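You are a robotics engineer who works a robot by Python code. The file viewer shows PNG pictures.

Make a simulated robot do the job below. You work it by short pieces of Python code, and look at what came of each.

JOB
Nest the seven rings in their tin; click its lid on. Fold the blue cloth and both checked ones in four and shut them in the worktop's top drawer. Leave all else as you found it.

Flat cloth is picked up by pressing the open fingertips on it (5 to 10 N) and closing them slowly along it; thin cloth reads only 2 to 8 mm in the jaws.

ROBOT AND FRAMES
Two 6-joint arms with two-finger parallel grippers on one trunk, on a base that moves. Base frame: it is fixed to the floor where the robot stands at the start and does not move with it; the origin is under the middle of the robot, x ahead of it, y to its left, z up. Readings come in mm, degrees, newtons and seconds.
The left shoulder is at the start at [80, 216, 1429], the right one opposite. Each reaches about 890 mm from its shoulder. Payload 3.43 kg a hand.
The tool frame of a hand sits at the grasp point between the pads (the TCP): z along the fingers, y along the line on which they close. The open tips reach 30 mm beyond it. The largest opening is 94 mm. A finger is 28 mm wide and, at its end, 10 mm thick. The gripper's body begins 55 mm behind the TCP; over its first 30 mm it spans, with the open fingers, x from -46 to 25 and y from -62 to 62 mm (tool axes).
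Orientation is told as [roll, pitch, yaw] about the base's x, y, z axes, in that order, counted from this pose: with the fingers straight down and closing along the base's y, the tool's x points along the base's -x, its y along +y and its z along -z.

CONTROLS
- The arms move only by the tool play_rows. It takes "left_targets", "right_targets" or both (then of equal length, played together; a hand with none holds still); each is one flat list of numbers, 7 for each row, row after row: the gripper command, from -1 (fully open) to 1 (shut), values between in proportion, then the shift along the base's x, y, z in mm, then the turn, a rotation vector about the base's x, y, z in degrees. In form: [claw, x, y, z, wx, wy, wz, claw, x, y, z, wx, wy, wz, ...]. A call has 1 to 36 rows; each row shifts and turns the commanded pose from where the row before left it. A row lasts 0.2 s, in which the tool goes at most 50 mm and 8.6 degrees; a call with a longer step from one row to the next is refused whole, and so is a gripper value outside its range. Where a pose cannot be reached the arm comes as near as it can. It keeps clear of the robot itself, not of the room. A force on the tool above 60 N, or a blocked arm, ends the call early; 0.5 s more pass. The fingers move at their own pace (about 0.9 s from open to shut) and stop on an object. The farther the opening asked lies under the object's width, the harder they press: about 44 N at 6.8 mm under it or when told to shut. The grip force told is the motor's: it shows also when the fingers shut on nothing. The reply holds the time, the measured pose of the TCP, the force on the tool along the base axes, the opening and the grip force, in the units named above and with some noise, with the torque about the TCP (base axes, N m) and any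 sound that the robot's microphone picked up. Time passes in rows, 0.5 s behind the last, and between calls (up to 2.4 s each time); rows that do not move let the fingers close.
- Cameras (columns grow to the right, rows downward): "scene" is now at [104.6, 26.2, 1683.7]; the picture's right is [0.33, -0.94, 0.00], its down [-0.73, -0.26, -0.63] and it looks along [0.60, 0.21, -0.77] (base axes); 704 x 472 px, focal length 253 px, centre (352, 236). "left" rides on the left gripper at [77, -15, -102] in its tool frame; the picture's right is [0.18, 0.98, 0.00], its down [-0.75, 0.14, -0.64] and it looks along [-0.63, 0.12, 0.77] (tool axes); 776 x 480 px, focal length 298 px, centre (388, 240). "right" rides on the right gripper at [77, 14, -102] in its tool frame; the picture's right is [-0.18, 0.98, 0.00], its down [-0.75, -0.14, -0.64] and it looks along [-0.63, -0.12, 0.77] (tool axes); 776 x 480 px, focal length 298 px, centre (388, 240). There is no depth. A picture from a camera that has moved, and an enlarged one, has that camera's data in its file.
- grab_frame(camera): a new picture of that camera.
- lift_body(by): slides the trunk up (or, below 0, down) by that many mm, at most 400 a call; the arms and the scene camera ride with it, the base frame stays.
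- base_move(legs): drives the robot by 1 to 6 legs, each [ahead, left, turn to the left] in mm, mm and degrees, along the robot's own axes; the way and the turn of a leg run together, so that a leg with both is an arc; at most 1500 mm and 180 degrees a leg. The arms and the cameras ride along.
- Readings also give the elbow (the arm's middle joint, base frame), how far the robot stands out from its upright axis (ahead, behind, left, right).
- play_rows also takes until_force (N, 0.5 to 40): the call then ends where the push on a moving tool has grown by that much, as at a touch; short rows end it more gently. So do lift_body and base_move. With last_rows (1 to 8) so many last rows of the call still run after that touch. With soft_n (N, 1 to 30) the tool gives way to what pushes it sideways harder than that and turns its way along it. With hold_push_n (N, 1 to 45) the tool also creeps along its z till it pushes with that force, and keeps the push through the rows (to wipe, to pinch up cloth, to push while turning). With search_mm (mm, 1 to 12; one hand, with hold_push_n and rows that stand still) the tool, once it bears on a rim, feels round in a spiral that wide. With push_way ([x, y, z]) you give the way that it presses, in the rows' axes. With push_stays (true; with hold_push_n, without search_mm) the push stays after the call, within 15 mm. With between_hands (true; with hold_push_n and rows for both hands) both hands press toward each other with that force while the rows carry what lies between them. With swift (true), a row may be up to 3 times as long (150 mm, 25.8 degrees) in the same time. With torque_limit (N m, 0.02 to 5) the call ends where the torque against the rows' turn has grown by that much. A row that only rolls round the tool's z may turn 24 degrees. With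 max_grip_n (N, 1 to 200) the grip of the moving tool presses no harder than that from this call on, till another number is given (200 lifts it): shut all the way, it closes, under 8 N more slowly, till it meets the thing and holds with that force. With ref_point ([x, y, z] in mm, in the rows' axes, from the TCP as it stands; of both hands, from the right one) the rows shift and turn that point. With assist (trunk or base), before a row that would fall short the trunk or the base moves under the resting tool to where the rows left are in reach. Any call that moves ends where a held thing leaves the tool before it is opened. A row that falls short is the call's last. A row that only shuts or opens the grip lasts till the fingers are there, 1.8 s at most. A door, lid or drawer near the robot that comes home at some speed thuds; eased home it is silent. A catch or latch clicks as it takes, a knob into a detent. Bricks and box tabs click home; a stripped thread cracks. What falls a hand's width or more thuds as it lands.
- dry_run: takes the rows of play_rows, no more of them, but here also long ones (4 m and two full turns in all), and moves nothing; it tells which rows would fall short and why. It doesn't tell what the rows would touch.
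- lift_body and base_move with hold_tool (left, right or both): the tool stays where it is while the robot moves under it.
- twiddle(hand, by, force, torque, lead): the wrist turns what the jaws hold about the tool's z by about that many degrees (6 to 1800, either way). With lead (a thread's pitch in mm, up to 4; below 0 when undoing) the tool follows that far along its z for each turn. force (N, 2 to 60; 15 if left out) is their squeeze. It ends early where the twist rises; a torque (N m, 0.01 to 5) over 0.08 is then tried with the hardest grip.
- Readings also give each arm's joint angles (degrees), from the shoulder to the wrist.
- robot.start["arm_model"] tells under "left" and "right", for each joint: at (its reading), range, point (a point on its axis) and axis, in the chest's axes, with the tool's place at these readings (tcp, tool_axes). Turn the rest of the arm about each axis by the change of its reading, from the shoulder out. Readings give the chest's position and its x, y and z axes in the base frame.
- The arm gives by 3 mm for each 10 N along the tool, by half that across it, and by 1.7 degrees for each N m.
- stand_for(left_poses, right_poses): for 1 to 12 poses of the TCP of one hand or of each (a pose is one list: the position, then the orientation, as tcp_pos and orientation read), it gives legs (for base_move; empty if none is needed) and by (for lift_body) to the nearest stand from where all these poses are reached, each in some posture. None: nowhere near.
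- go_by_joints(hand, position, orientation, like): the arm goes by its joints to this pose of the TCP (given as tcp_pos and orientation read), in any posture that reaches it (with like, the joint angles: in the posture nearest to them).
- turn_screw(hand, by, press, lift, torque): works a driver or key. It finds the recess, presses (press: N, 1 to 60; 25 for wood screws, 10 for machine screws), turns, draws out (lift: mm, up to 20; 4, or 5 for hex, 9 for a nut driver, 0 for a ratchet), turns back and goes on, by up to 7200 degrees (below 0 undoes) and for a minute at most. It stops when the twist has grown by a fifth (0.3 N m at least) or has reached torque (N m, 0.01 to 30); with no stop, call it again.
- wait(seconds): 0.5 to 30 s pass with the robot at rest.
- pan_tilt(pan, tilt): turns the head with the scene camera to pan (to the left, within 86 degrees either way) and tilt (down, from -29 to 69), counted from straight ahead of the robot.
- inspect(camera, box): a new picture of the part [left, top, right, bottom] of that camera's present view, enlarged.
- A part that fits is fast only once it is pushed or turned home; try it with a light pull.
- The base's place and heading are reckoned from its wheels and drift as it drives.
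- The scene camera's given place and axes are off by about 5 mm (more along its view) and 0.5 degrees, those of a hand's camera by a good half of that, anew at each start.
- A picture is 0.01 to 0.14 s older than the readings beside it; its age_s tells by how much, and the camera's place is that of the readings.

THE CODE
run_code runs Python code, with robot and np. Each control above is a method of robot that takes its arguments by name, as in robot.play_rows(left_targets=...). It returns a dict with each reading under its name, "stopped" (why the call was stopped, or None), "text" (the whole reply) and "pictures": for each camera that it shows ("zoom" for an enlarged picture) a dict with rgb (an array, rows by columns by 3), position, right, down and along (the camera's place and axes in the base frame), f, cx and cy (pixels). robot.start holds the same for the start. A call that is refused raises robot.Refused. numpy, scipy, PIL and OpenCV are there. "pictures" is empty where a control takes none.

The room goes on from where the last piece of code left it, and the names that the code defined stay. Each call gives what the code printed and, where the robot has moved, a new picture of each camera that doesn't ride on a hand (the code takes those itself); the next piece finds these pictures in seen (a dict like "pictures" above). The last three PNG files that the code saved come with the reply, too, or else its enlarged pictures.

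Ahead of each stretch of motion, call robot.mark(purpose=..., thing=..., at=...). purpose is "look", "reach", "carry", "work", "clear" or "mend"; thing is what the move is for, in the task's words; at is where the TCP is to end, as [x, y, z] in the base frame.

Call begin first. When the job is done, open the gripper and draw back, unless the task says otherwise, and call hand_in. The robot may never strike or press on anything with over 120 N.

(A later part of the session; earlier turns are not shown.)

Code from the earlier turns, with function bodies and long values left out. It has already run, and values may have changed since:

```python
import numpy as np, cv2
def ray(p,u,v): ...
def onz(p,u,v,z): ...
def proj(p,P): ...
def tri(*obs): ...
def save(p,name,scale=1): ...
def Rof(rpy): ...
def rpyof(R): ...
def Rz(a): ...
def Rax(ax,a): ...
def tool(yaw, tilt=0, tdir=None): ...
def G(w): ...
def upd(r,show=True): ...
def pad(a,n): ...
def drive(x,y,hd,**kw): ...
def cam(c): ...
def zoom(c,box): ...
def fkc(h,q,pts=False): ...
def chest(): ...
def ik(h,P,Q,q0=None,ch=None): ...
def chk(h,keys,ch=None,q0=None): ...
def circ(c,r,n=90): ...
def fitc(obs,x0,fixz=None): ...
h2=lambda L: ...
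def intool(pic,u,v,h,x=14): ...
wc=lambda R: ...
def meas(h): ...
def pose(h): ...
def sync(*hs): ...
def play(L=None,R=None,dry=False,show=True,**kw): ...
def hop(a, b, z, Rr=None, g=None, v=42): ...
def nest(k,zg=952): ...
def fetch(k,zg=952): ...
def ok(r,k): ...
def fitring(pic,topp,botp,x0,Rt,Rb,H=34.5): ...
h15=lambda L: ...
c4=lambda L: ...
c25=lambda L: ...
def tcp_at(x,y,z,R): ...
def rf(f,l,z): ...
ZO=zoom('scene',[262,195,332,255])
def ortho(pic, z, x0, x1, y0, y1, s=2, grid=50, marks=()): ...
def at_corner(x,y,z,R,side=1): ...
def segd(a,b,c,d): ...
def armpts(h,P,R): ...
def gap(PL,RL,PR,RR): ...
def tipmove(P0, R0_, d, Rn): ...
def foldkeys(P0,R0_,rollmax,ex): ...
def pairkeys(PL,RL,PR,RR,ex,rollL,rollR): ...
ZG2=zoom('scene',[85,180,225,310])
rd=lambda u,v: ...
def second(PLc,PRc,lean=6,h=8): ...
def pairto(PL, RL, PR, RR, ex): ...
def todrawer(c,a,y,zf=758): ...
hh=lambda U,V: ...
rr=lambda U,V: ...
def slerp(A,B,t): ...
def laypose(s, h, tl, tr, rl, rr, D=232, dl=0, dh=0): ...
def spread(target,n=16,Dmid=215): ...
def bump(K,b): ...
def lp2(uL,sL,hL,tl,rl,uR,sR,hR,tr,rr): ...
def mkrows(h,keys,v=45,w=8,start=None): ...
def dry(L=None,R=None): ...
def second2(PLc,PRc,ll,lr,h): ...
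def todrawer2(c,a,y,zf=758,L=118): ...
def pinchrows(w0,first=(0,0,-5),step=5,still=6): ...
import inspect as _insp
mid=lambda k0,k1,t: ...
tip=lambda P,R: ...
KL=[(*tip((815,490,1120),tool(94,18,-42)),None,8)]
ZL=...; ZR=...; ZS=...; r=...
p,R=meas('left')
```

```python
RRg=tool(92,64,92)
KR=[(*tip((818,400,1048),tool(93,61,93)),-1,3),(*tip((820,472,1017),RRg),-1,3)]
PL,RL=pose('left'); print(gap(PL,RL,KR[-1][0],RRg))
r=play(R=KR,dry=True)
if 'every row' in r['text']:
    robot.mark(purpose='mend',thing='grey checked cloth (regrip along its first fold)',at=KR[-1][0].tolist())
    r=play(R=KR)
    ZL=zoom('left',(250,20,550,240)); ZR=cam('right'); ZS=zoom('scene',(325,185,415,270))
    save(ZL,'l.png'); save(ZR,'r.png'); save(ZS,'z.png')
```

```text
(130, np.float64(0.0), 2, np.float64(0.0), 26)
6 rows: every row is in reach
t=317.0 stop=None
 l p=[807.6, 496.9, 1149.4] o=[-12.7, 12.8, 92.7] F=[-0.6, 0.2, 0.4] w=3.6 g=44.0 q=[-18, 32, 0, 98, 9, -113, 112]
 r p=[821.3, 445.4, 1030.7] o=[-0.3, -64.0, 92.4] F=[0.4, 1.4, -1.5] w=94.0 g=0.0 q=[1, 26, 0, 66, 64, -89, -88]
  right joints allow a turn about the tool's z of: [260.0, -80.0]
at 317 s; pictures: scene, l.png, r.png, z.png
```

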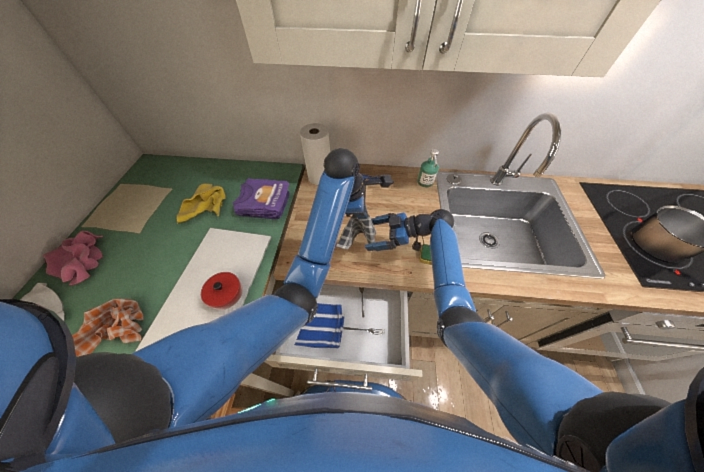

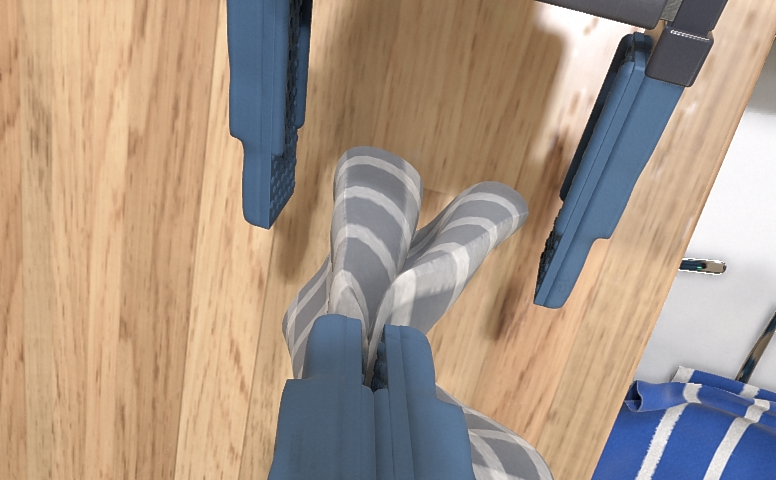

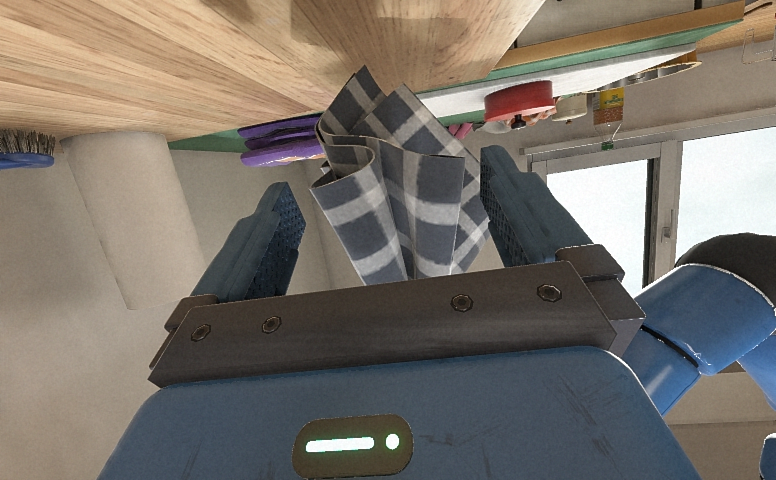

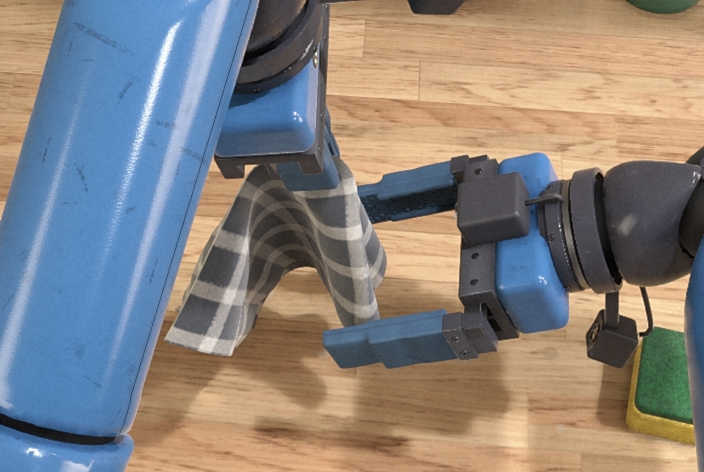

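```python
PR,RR=pose('right')
KR=[(PR+[2,-2,0],RR,G(60),1),(PR+[4,-4,0],RR,G(45),1),(PR+[5,-5,0],RR,G(30),2)]
r=play(R=KR)
ZL=zoom('left',(250,20,550,240)); ZR2=zoom('right',(260,50,520,290)); ZS=zoom('scene',(325,185,415,270))
save(ZL,'l.png'); save(ZR2,'r.png'); save(ZS,'z.png')
```

```text
t=318.6 stop=None
 l p=[807.6, 497.2, 1149.3] o=[-12.7, 12.9, 92.7] F=[-0.5, 0.1, 0.3] w=3.6 g=43.5 q=[-18, 32, 0, 98, 9, -113, 112]
 r p=[825.5, 440.4, 1031.0] o=[0.0, -64.0, 92.1] F=[0.2, 2.2, 0.0] w=29.6 g=0.0 q=[2, 26, 0, 65, 64, -89, -88]
  right joints allow a turn about the tool's z of: [260.0, -80.0]
at 319 s; pictures: scene, l.png, r.png, z.png
```

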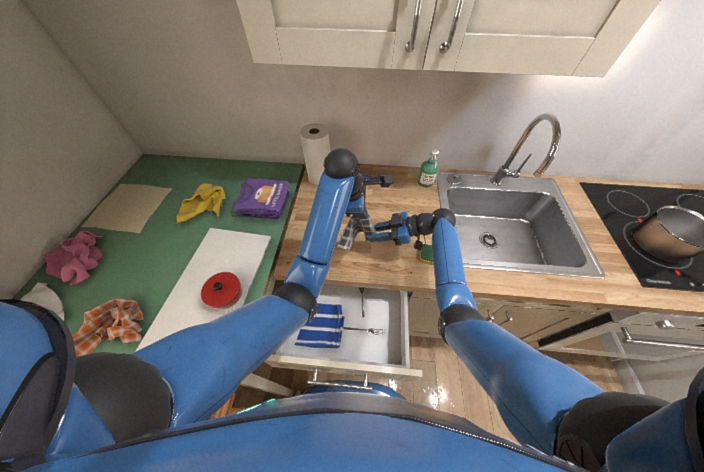

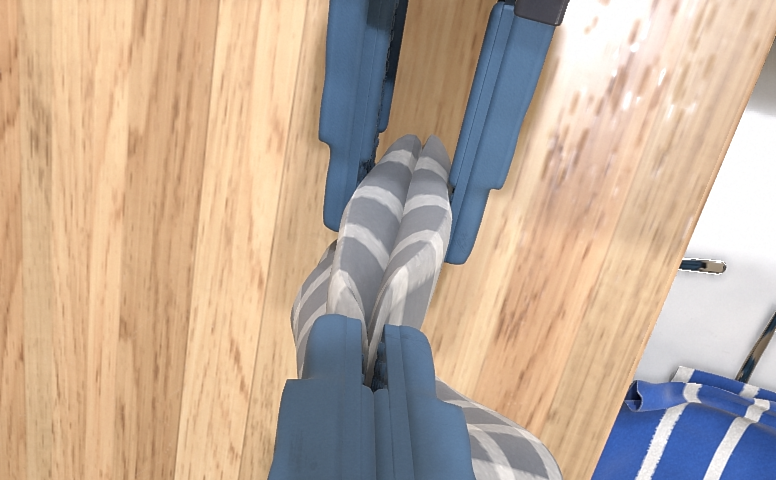

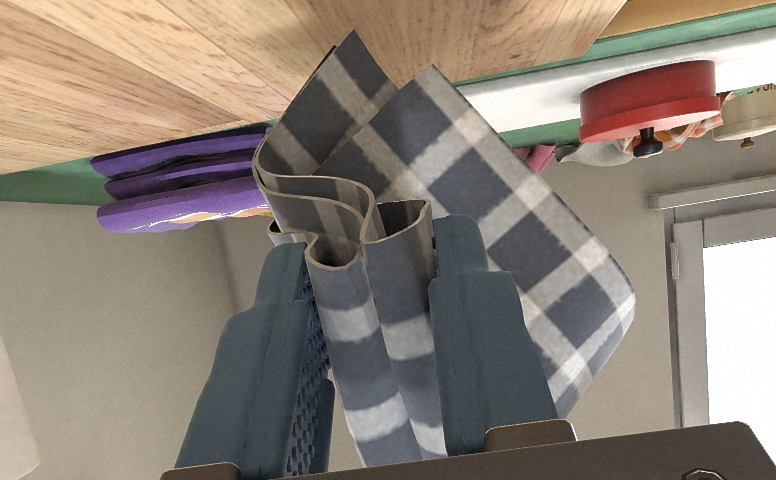

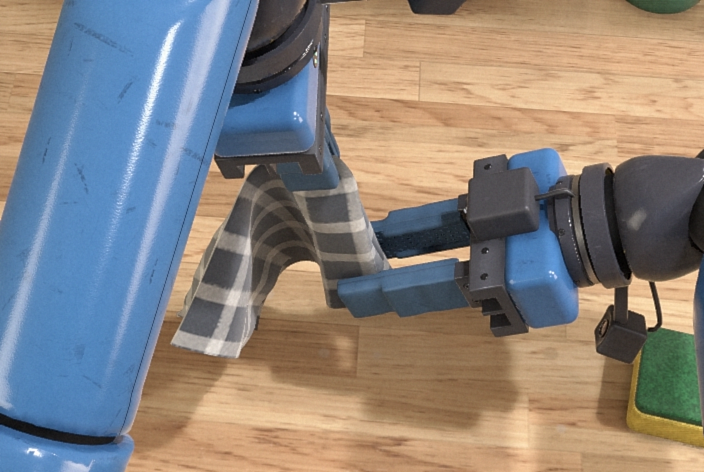

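```python
PR,RR=pose('right')
b=-RR[:,2]
KR=[(PR+5*b,RR,G(22),1),(PR+7*b,RR,G(14),1),(PR+7*b,RR,1,3)]
r=play(R=KR)
ZL=zoom('left',(250,20,550,240)); ZR2=zoom('right',(260,50,520,290)); ZS=zoom('scene',(325,185,415,270))
save(ZL,'l.png'); save(ZR2,'r.png'); save(ZS,'z.png')
```

```text
t=320.9 stop=None
 l p=[807.6, 497.1, 1149.3] o=[-12.7, 12.8, 92.7] F=[-0.5, 0.2, 0.3] w=3.6 g=43.8 q=[-18, 32, 0, 98, 9, -113, 112]
 r p=[826.2, 434.5, 1034.2] o=[0.2, -64.0, 91.9] F=[1.8, 1.1, -0.6] w=8.2 g=14.7 q=[2, 26, 0, 66, 64, -90, -88]
  right joints allow a turn about the tool's z of: [260.0, -80.0]
at 321 s; pictures: scene, l.png, r.png, z.png
```

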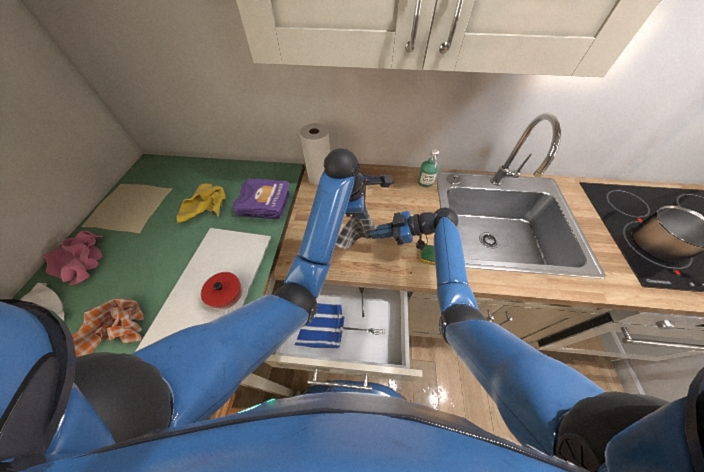

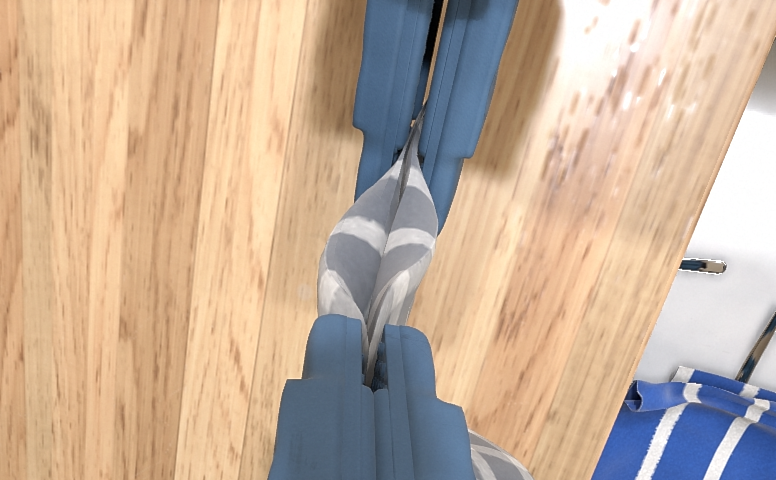

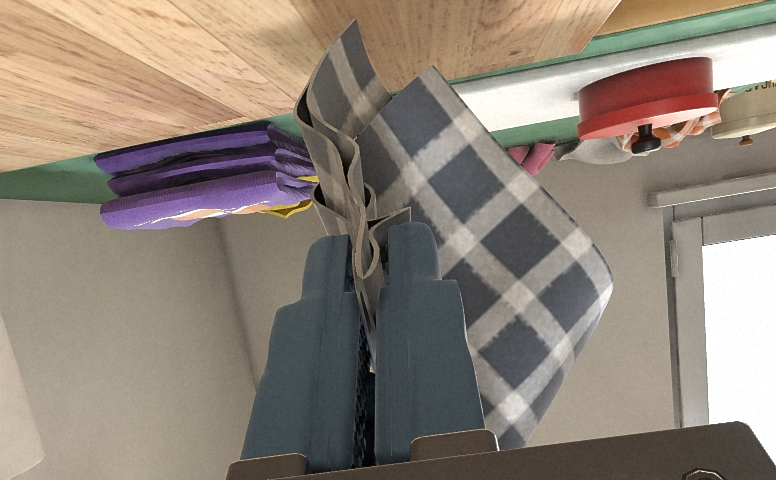

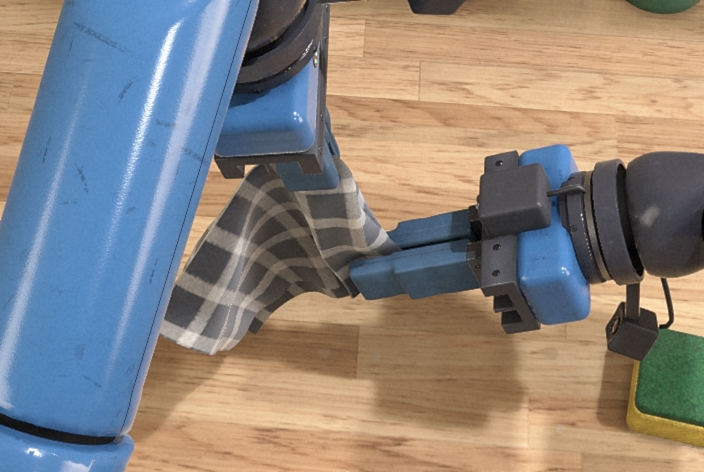

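```python
sync(); PL,RL=pose('left'); PR,RR=pose('right')
aL=np.array([12,0,28.]); aR=np.array([-14,0,8.])
A0=PL+RL@aL; B0=PR+RR@aR; D=np.linalg.norm(A0-B0); print(A0,B0,D,(B0-A0)/D)
def spinepose(A,ang,lean,tr,fw,hd=4.2,D=D):
    # A: left anchor; ang: of the fold from straight down toward the right; fw: forward lean of both hands
    F=Rax([np.sin(np.radians(hd)),-np.cos(np.radians(hd)),0],fw)
    RL_=F@tool(hd+90,-lean); RR_=F@tool(hd+90,tr)
    d=F@Rz(hd)@np.array([0,-np.sin(np.radians(ang)),-np.cos(np.radians(ang))])
    A=np.array(A,float); return (A-RL_@aL,RL_),(A+D*d-RR_@aR,RR_)
seq=[((812,482,1118),42,26,48,12,3),((805,482,1105),66,42,26,14,3),((795,480,1085),90,56,3,17,4)]
KL=[];KR=[]
for A,ang,lean,tr,fw,n in seq:
    l,r_=spinepose(A,ang,lean,tr,fw); KL.append((*l,None,n)); KR.append((*r_,None,n)); print(np.round(l[0]),np.round(r_[0]),gap(*l,*r_))
r=play(L=KL,R=KR,dry=True)
```

```text
[ 814.58515896  479.65629915 1125.32240931] [ 825.73021435  447.8192515  1043.27616884] 88.70961300009115 [ 0.12563526 -0.35889062 -0.92488556]
[ 806.  505. 1137.] [ 832.  409. 1049.] (133, np.float64(0.0), 7, np.float64(0.0), 23)
[ 800.  509. 1117.] [ 821.  386. 1071.] (134, np.float64(0.0), 17, np.float64(0.0), 15)
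[ 791.  510. 1090.] [ 800.  377. 1092.] (133, np.float64(0.0), 24, np.float64(0.0), 7)
10 rows: every row is in reach
at 321 s; pictures: scene
```

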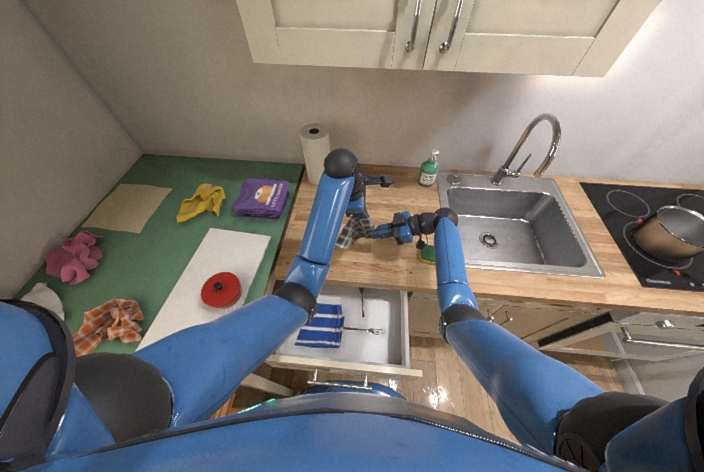

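```python
robot.mark(purpose='mend',thing='grey checked cloth (hang it straight in four)',at=KR[-1][0].tolist())
r=play(L=KL,R=KR)
save(cam('left'),'l.png'); save(zoom('right',(260,20,520,260)),'r.png'); save(zoom('scene',(330,190,430,285)),'z.png')
```

```text
t=324.0 stop=None
 l p=[790.9, 508.8, 1090.5] o=[-29.0, 52.8, 70.5] F=[-1.2, -6.1, 3.1] w=3.6 g=44.1 q=[-2, 19, 0, 91, 56, -90, 93]
 r p=[800.2, 377.7, 1091.7] o=[-17.2, -2.7, 95.1] F=[0.0, 4.1, 0.4] w=7.8 g=13.0 q=[-13, 21, 0, 105, -1, -108, -77]
  left joints allow a turn about the tool's z of: [260.0, -80.0] | right joints allow a turn about the tool's z of: [250.0, -90.0]
at 325 s; pictures: scene, l.png, r.png, z.png
```

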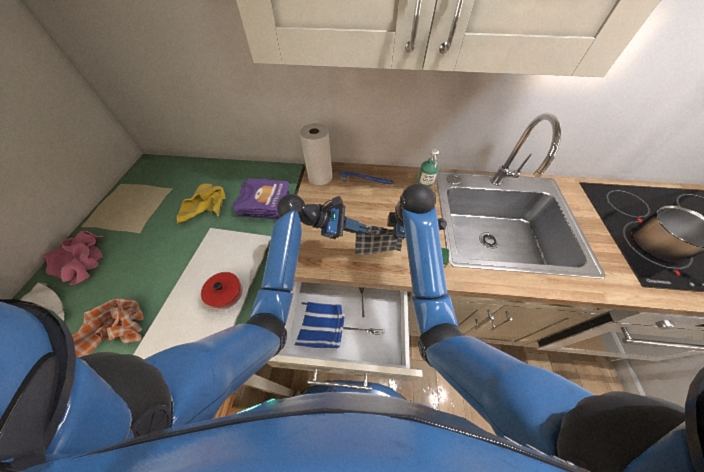

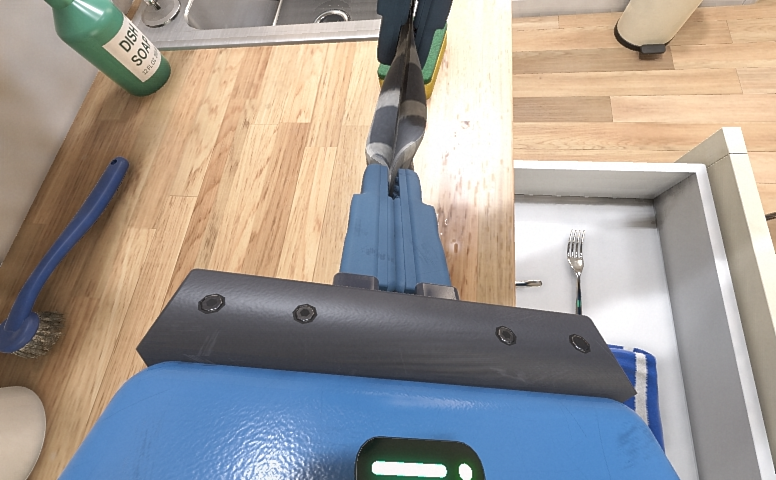

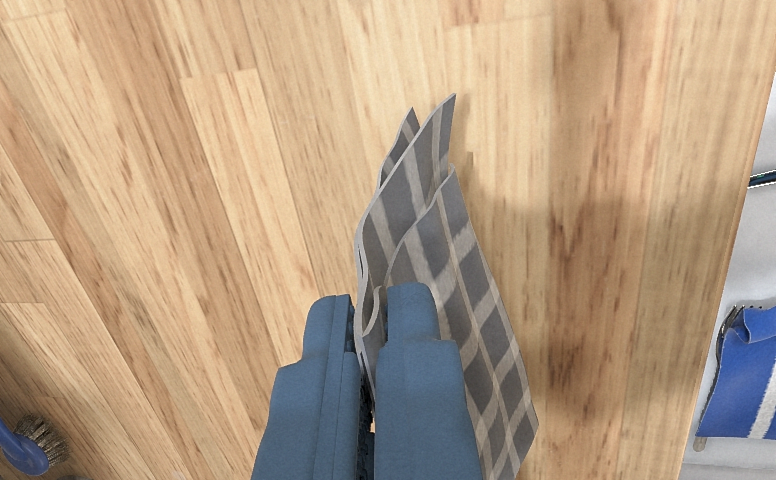

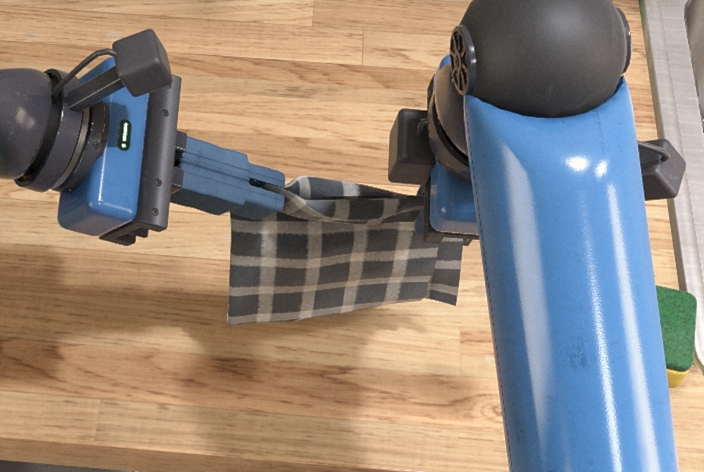

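```python
def bodypts(P,R):
    pts=[[x,y,z] for x in(-46,25) for y in np.linspace(-62,62,5) for z in(-55,-85)]+[[x,y,z] for x in(-46,35) for y in(-55,0,55) for z in(-100,-120)]+[[-75,y,z] for y in(-18,18) for z in(-65,-100)]+[[100,y,z] for y in(-35,35) for z in(-85,-120)]+[[x,y,30] for x in(-14,14) for y in(-12,12)]
    pts+=[[45*np.cos(t),45*np.sin(t),z] for t in np.linspace(0,6.28,9) for z in(-160,-200,-250)]
    return P+np.array(pts)@R.T
def boxd(p,lo,hi): return np.linalg.norm(np.maximum(0,np.maximum(np.array(lo)-p,p-np.array(hi))),axis=1).min()
def clear(P,R):
    q=bodypts(P,R).copy(); q[:,0]+=(q[:,1]-560)*.073; q[:,1]-=(q[:,0]-560)*.073
    return dict(top=round(boxd(q,[678,0,868],[1300,790,911])),front=round(boxd(q,[410,280,700],[446,725,866])),left=round(boxd(q,[440,700,700],[900,720,836])),right=round(boxd(q,[440,280,700],[900,305,836])),floor=round(q[:,2].min()-758))
zf=758; D2=D-3
seq=[((735,468,1075),54,3,24,2),((668,460,1055),52,3,30,2),((657,459,985),52,3,33,2),((655,459,zf+152),52,3,35,2),((636,458,zf+128),52,3,30,1),((585,455,zf+90),51,3,14,2),((548,452,zf+56),50,3,4,2),((528,451,zf+36),50,3,0,2)]
KL=[];KR=[]
for A,lean,tr,fw,n in seq:
    l,r_=spinepose(A,90,lean,tr,fw,D=D2); KL.append((*l,None,n)); KR.append((*r_,None,n)); print(np.round(l[0]),np.round(r_[0]),gap(*l,*r_)[0],clear(*l),clear(*r_))
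r=play(L=KL,R=KR,dry=True)
```

```text
[ 730.  497. 1081.] [ 739.  368. 1082.] 130 {'top': 139, 'front': 291, 'left': 247, 'right': 270, 'floor': 292} {'top': 138, 'front': 312, 'left': 392, 'right': 216, 'floor': 291}
[ 662.  489. 1062.] [ 672.  360. 1061.] 130 {'top': 120, 'front': 227, 'left': 234, 'right': 253, 'floor': 271} {'top': 119, 'front': 248, 'left': 384, 'right': 196, 'floor': 271}
[651. 488. 992.] [660. 359. 991.] 130 {'top': 56, 'front': 174, 'left': 175, 'right': 203, 'floor': 198} {'top': 54, 'front': 180, 'left': 343, 'right': 128, 'floor': 201}
[648. 488. 916.] [658. 359. 916.] 130 {'top': 8, 'front': 128, 'left': 118, 'right': 160, 'floor': 121} {'top': 7, 'front': 129, 'left': 303, 'right': 60, 'floor': 126}
[630. 487. 893.] [640. 358. 892.] 130 {'top': 11, 'front': 106, 'left': 106, 'right': 152, 'floor': 102} {'top': 27, 'front': 106, 'left': 296, 'right': 43, 'floor': 102}
[581. 484. 856.] [591. 355. 855.] 129 {'top': 42, 'front': 62, 'left': 95, 'right': 146, 'floor': 66} {'top': 56, 'front': 62, 'left': 287, 'right': 37, 'floor': 64}
[545. 481. 823.] [555. 352. 821.] 129 {'top': 80, 'front': 28, 'left': 86, 'right': 146, 'floor': 34} {'top': 80, 'front': 28, 'left': 280, 'right': 36, 'floor': 32}
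[526. 480. 803.] [535. 351. 801.] 129 {'top': 96, 'front': 12, 'left': 70, 'right': 146, 'floor': 15} {'top': 96, 'front': 12, 'left': 277, 'right': 28, 'floor': 13}
15 rows: every row is in reach
at 325 s; pictures: scene
```

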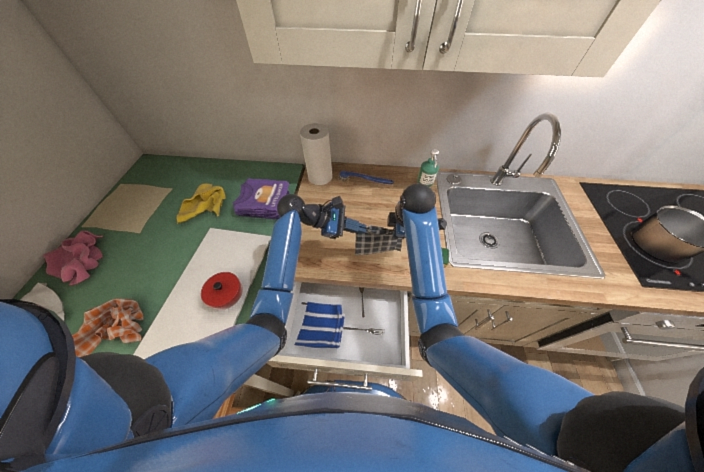

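```python
seq=[((735,468,1075),54,3,24,2),((660,462,1055),52,3,30,3),((645,461,985),52,3,31,2),((644,461,zf+152),52,3,31,2),((626,460,zf+128),52,3,26,1),((582,457,zf+90),51,3,13,2),((548,454,zf+56),50,3,4,2),((529,453,zf+36),50,3,0,2)]
KL=[];KR=[]
for A,lean,tr,fw,n in seq:
    l,r_=spinepose(A,90,lean,tr,fw,D=D2); KL.append((*l,None,n)); KR.append((*r_,None,n)); print(clear(*l)['top'],clear(*r_)['top'],end='; ')
robot.mark(purpose='carry',thing='grey checked cloth',at=KL[-1][0].tolist())
r=play(L=KL[:4],R=KR[:4])
save(cam('left'),'l.png'); save(cam('right'),'r.png'); save(zoom('scene',(280,250,440,390)),'z.png')
```

```text
139 138; 122 120; 63 61; 20 19; 9 38; 45 58; 80 80; 95 95; t=326.9 stop=None
 l p=[637.4, 490.0, 916.6] o=[-44.4, 42.5, 60.4] F=[-1.0, -4.8, 3.0] w=3.4 g=43.7 q=[-6, -11, 0, 95, 57, -64, 62]
 r p=[647.4, 361.0, 916.4] o=[-31.1, -2.7, 96.0] F=[-0.8, 2.7, -0.7] w=7.7 g=13.3 q=[-23, -17, 0, 112, -10, -65, -66]
  left joints allow a turn about the tool's z of: [230.0, -110.0] | right joints allow a turn about the tool's z of: [230.0, -100.0]
at 328 s; pictures: scene, l.png, r.png, z.png
```

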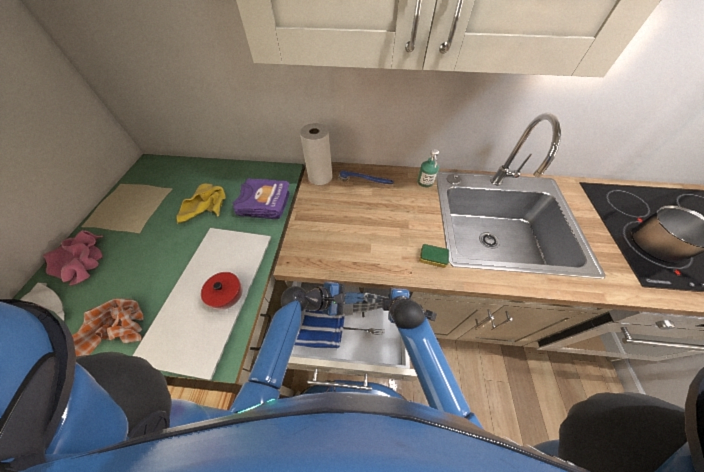

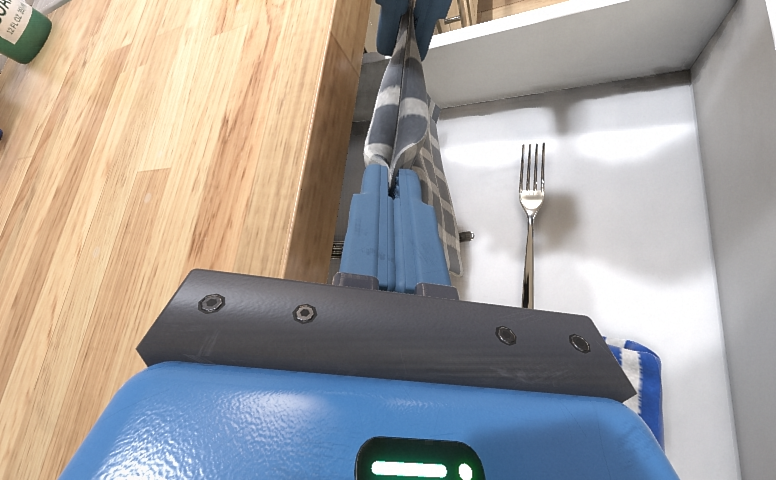

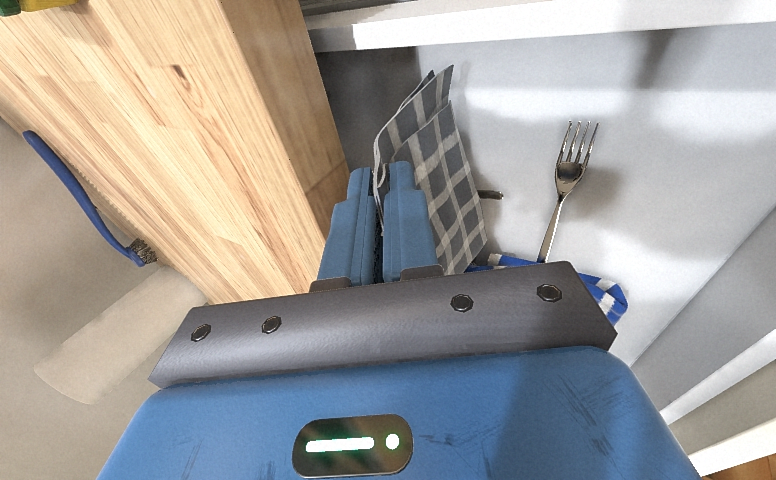

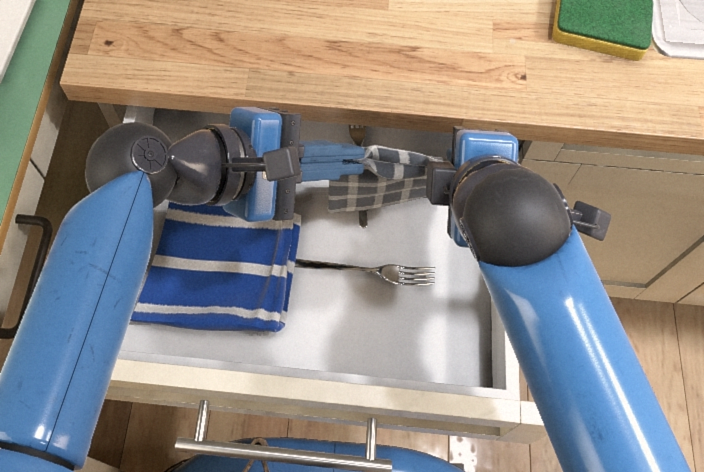

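```python
seq=[((620,460,zf+128),52,3,27,1),((580,457,zf+90),51,3,13,2),((548,454,zf+56),50,3,4,2),((529,453,zf+35),50,3,0,2)]
KL=[];KR=[]
for A,lean,tr,fw,n in seq:
    l,r_=spinepose(A,90,lean,tr,fw,D=D2-2); KL.append((*l,None,n)); KR.append((*r_,None,n)); print(clear(*l)['top'],clear(*r_)['top'],end='; ')
r=play(L=KL,R=KR)
save(cam('left'),'l.png'); save(cam('right'),'r.png'); save(zoom('scene',(280,250,440,390)),'z.png')
```

```text
15 44; 47 60; 80 80; 95 95; t=330.3 stop=None
 l p=[526.6, 482.1, 802.4] o=[-0.3, 50.5, 93.8] F=[0.5, -4.4, 3.0] w=3.6 g=43.7 q=[-8, -12, 0, 78, 55, -69, 75]
 r p=[537.0, 355.5, 801.0] o=[-0.2, -3.0, 94.4] F=[0.2, 3.5, 2.1] w=7.8 g=13.7 q=[-24, -15, 0, 95, 3, -78, -66]
  left joints allow a turn about the tool's z of: [240.0, -90.0] | right joints allow a turn about the tool's z of: [230.0, -100.0]
at 330 s; pictures: scene, l.png, r.png, z.png
```

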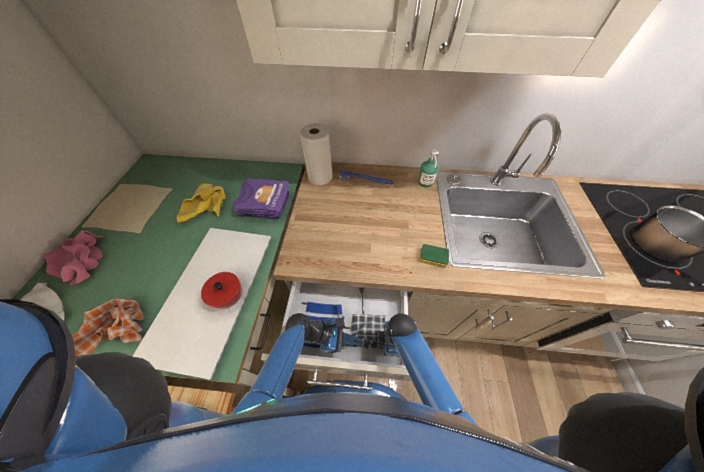

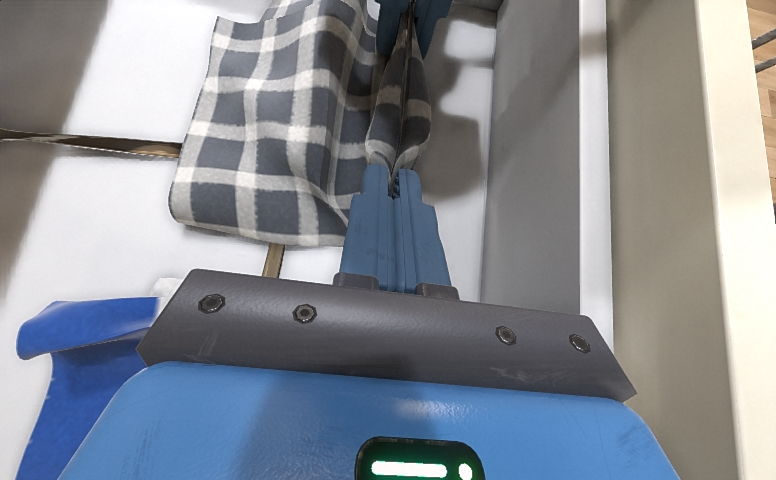

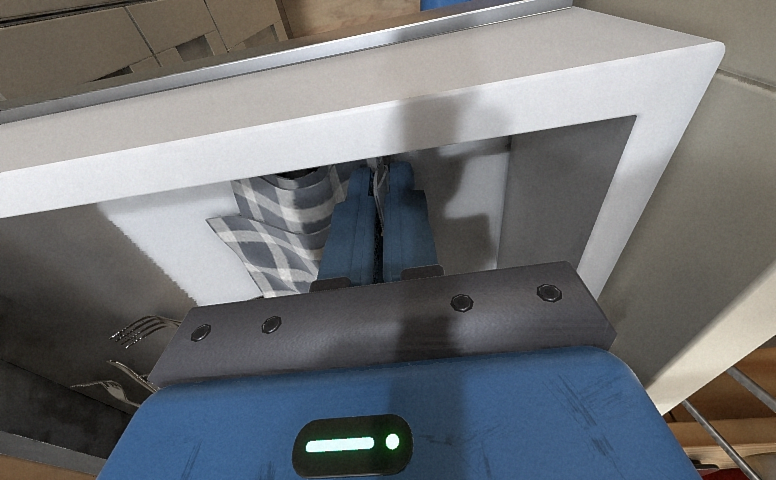

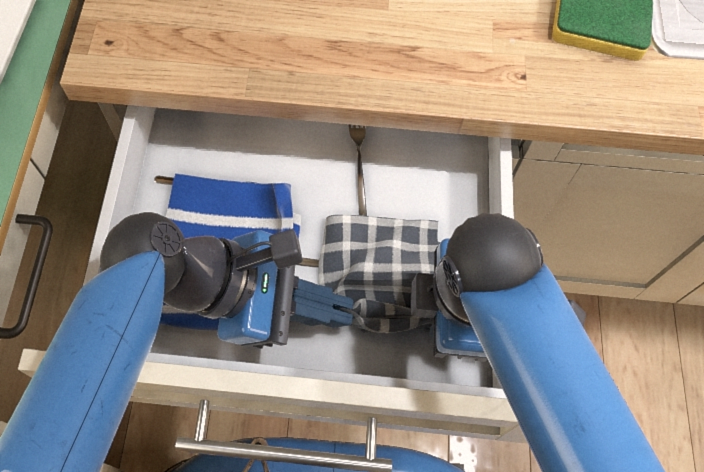

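```python
PL,RL=pose('left'); PR,RR=pose('right')
robot.mark(purpose='clear',thing='grey checked cloth',at=(PL+[20,40,130]).tolist())
KL=[(PL+[-4,0,-2],RL,G(50),3),(PL+[-4,0,-2],RL,G(50),1),(PL+[-4,22,30],RL,None,1),(PL+[10,45,130],slerp(RL,tool(60,35,-60),.4),None,3)]
KR=[(PR+[-4,0,-1],RR,G(50),3),(PR+[-4,0,-1],RR,G(50),1),(PR+[-4,0,38],RR,None,1),(PR+[10,-10,140],tool(85,10,20),None,3)]
r=play(L=KL,R=KR)
save(cam('left'),'l.png'); save(cam('right'),'r.png'); save(zoom('scene',(280,250,440,390)),'z.png')
```

```text
t=332.4 stop=None
 l p=[536.6, 527.6, 932.4] o=[-17.4, 38.9, 73.7] F=[-0.9, -1.8, -0.2] w=50.0 g=0.1 q=[-3, -20, 0, 113, 42, -87, 78]
 r p=[545.9, 344.8, 940.8] o=[-9.1, -4.4, 85.5] F=[0.2, 0.8, 0.6] w=50.2 g=0.1 q=[-24, -21, 0, 124, -1, -93, -56]
  left joints allow a turn about the tool's z of: [250.0, -90.0] | right joints allow a turn about the tool's z of: [220.0, -110.0]
at 332 s; pictures: scene, l.png, r.png, z.png
```

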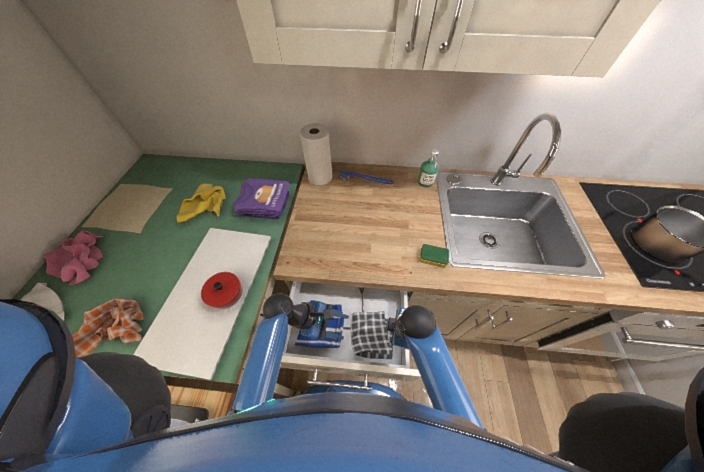

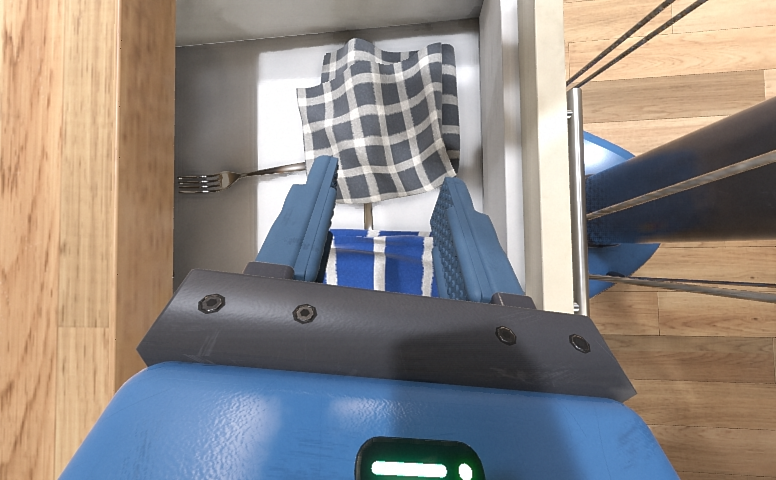

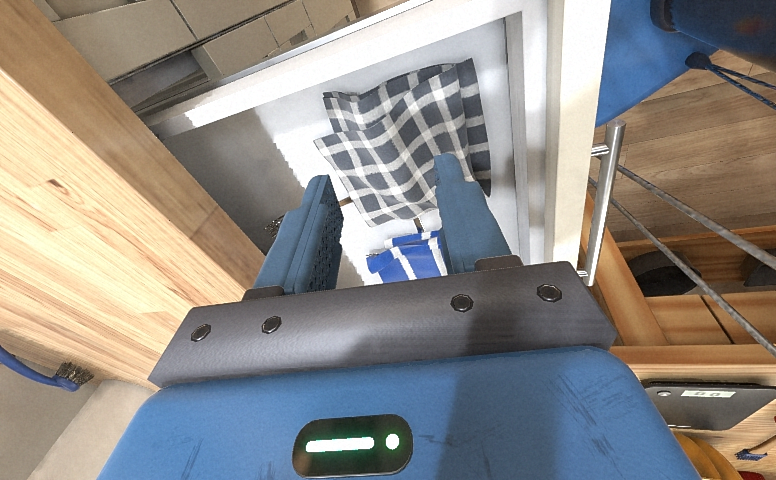

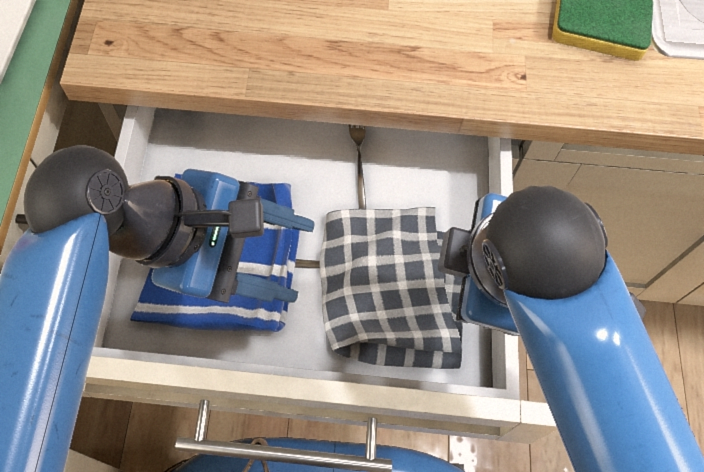

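```python
ZL=zoom('left',(270,20,490,220)); ZR=zoom('right',(290,40,520,240)); ZS=zoom('scene',(340,300,410,366))
save(ZL,'l.png'); save(ZR,'r.png'); save(ZS,'z.png')
```

```text
at 332 s; pictures: l.png, r.png, z.png
```

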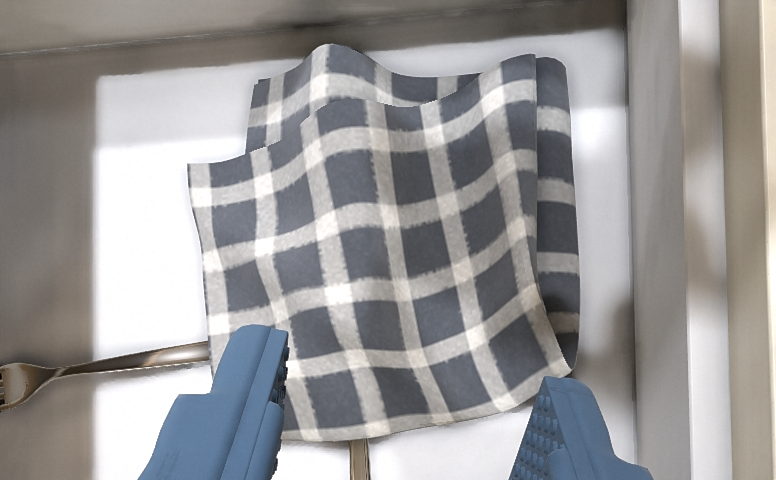

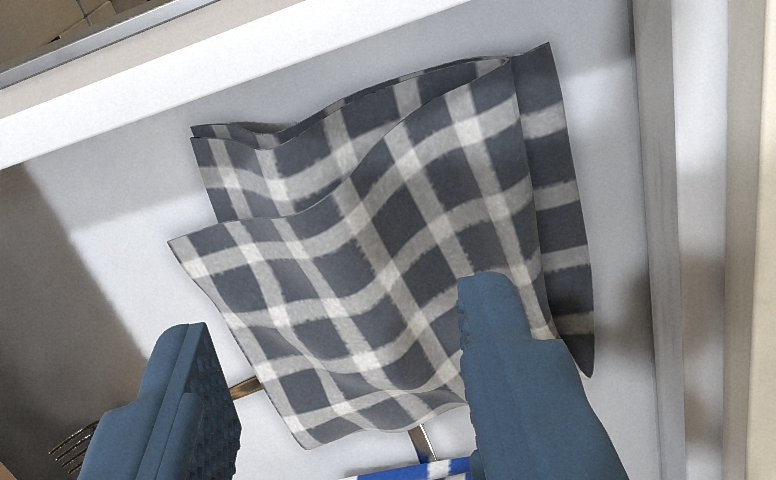

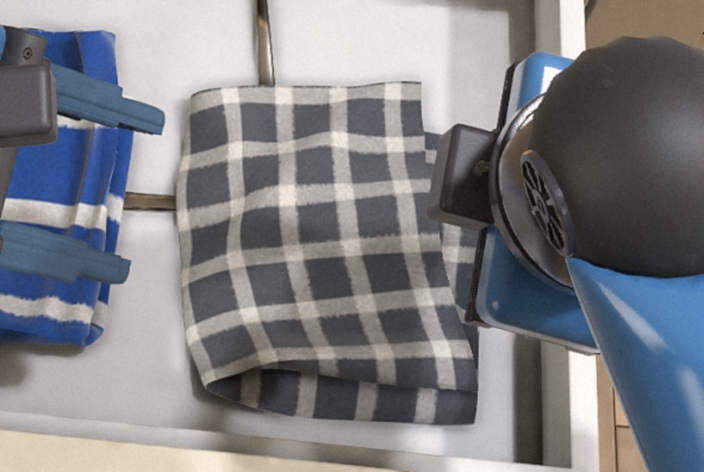

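```python
print('top corner',tri((ZL,188,164),(ZR,167,242),(ZS,421,83)))
print('2nd corner',tri((ZL,253,85),(ZR,191,138)))
print('3rd corner',tri((ZL,259,79),(ZR,191,127)))
print('spine top',tri((ZL,535,55),(ZR,512,57),(ZS,477,391)))
print('spine low',tri((ZL,564,62),(ZR,548,42),(ZS,476,422)))
print('M',tri((ZR,308,448),(ZS,193,94)))
print('hump',tri((ZL,325,44),(ZR,275,140)))
print('C',tri((ZL,572,372),(ZS,207,388)))
print('spine mid top',tri((ZL,535,290),(ZS,280,362)))
```

```text
top corner (array([658.06675927, 374.34550212, 763.50467869]), [array([ 8.3, -1.8]), array([ 4.6, -0.8]), array([ -0.4, -10.4])])
2nd corner (array([634.46486865, 338.45012946, 759.97110344]), [array([2.7, 0.8]), array([-2.8,  0.9])])
3rd corner (array([632.72013696, 334.99167174, 758.95249447]), [array([1.7, 0.5]), array([-1.8,  0.5])])
spine top (array([511.0977107 , 335.41621559, 769.37872758]), [array([6.1, 2.6]), array([ 5.4, -5.4]), array([  0.4, -10. ])])
spine low (array([499.00827278, 334.80103087, 763.8192964 ]), [array([5.7, 2.5]), array([ 7.3, -7.8]), array([ -0.6, -11.3])])
M (array([629.12225981, 490.33916307, 771.67735284]), [array([ 7.3, -1.3]), array([ 2.3, -7.1])])
hump (array([595.2949387 , 338.94089464, 784.75427628]), [array([5.4, 1.3]), array([-5.9,  1.7])])
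C (array([490.6289308 , 461.9556892 , 757.00978197]), [array([1.8, 2. ]), array([ 1.9, -1.3])])
spine mid top (array([507.42415521, 428.7146009 , 760.28503256]), [array([2.5, 1.9]), array([ 1.9, -2. ])])
at 332 s; pictures: none, as the robot has not moved
```

```python
ZO3=zoom('scene',(55,285,160,365)); save(ZO3,'z.png'); save(ZO,'zo.png'); save(ZG2,'zg.png')
print(ZO3['position'],ZO['position'],ZG2['position'])
```

```text
[ 324.6  446.  1707.3] [ 360.3  512.4 1686.6] [ 155.9  431.5 1682.7]
at 332 s; pictures: z.png, zo.png, zg.png
```

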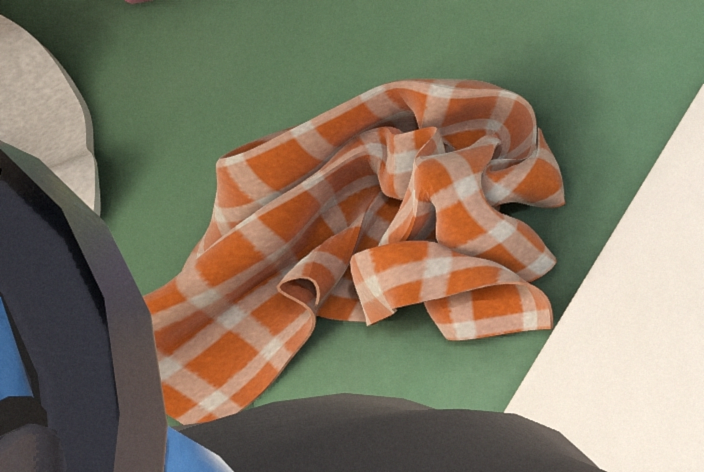

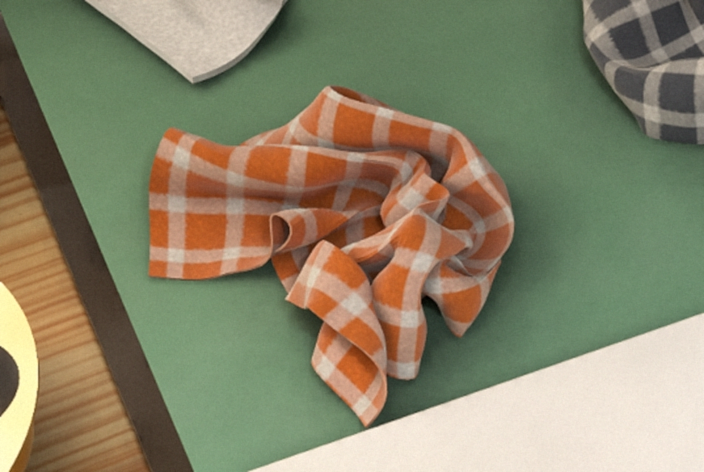

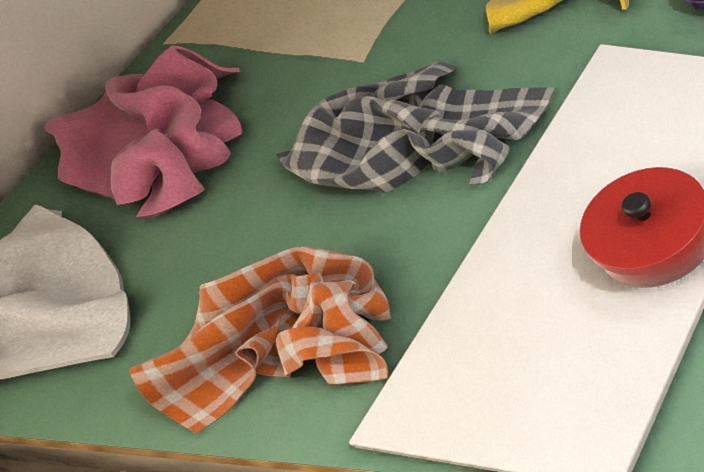

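```python
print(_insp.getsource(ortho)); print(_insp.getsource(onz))
o1=ortho(ZO,900,270,560,1050,1380,2.2); o2=ortho(ZG2,900,270,560,1050,1380,2.2)
print(type(o1))
save(o1,'o1.png'); save(o2,'o2.png')
for nm,ob in dict(c1=((ZO,149,276),(ZG2,198,433)),e1=((ZO,169,127),(ZG2,130,368)),c2=((ZO,286,299),(ZG2,288,377),(ZO3,367,326)),p3=((ZO,366,427),(ZG2,388,378),(ZO3,552,329)),p4=((ZO,312,364),(ZG2,328,383),(ZO3,446,340))).items(): print(nm,tri(*ob))
print(onz(ZO,149,276,901),onz(ZG2,198,433,901),onz(ZO,169,127,901),onz(ZG2,130,368,901),onz(ZO,240,272,901))
```

```text
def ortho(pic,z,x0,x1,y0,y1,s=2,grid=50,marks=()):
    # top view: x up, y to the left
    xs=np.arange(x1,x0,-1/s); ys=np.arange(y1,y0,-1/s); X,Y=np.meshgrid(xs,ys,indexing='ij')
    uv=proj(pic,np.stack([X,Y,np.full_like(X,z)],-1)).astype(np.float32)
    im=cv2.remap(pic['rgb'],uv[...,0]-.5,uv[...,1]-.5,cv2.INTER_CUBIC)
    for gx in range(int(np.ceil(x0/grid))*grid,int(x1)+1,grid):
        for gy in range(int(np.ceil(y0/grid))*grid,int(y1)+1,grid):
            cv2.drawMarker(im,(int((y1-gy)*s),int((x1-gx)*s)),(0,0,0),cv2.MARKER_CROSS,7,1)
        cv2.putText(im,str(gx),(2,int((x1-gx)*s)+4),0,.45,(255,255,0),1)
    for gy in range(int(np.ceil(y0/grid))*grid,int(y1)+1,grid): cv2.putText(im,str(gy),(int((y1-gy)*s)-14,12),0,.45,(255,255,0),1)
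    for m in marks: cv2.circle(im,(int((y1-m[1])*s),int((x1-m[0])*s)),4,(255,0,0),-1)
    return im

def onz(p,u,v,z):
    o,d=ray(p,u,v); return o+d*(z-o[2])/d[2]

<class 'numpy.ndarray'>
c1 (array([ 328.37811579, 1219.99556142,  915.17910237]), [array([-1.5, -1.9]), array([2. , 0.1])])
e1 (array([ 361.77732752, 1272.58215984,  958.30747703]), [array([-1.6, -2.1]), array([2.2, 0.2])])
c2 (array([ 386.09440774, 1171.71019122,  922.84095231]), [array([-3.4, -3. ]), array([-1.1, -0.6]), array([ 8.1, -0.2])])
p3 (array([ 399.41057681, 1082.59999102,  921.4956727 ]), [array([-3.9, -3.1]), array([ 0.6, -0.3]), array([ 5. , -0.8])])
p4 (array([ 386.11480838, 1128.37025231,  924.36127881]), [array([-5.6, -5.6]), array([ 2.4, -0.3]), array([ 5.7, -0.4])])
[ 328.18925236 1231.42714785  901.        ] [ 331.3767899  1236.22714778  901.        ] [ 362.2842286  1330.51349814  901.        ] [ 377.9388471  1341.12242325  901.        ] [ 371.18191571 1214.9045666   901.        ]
at 332 s; pictures: o1.png, o2.png
```

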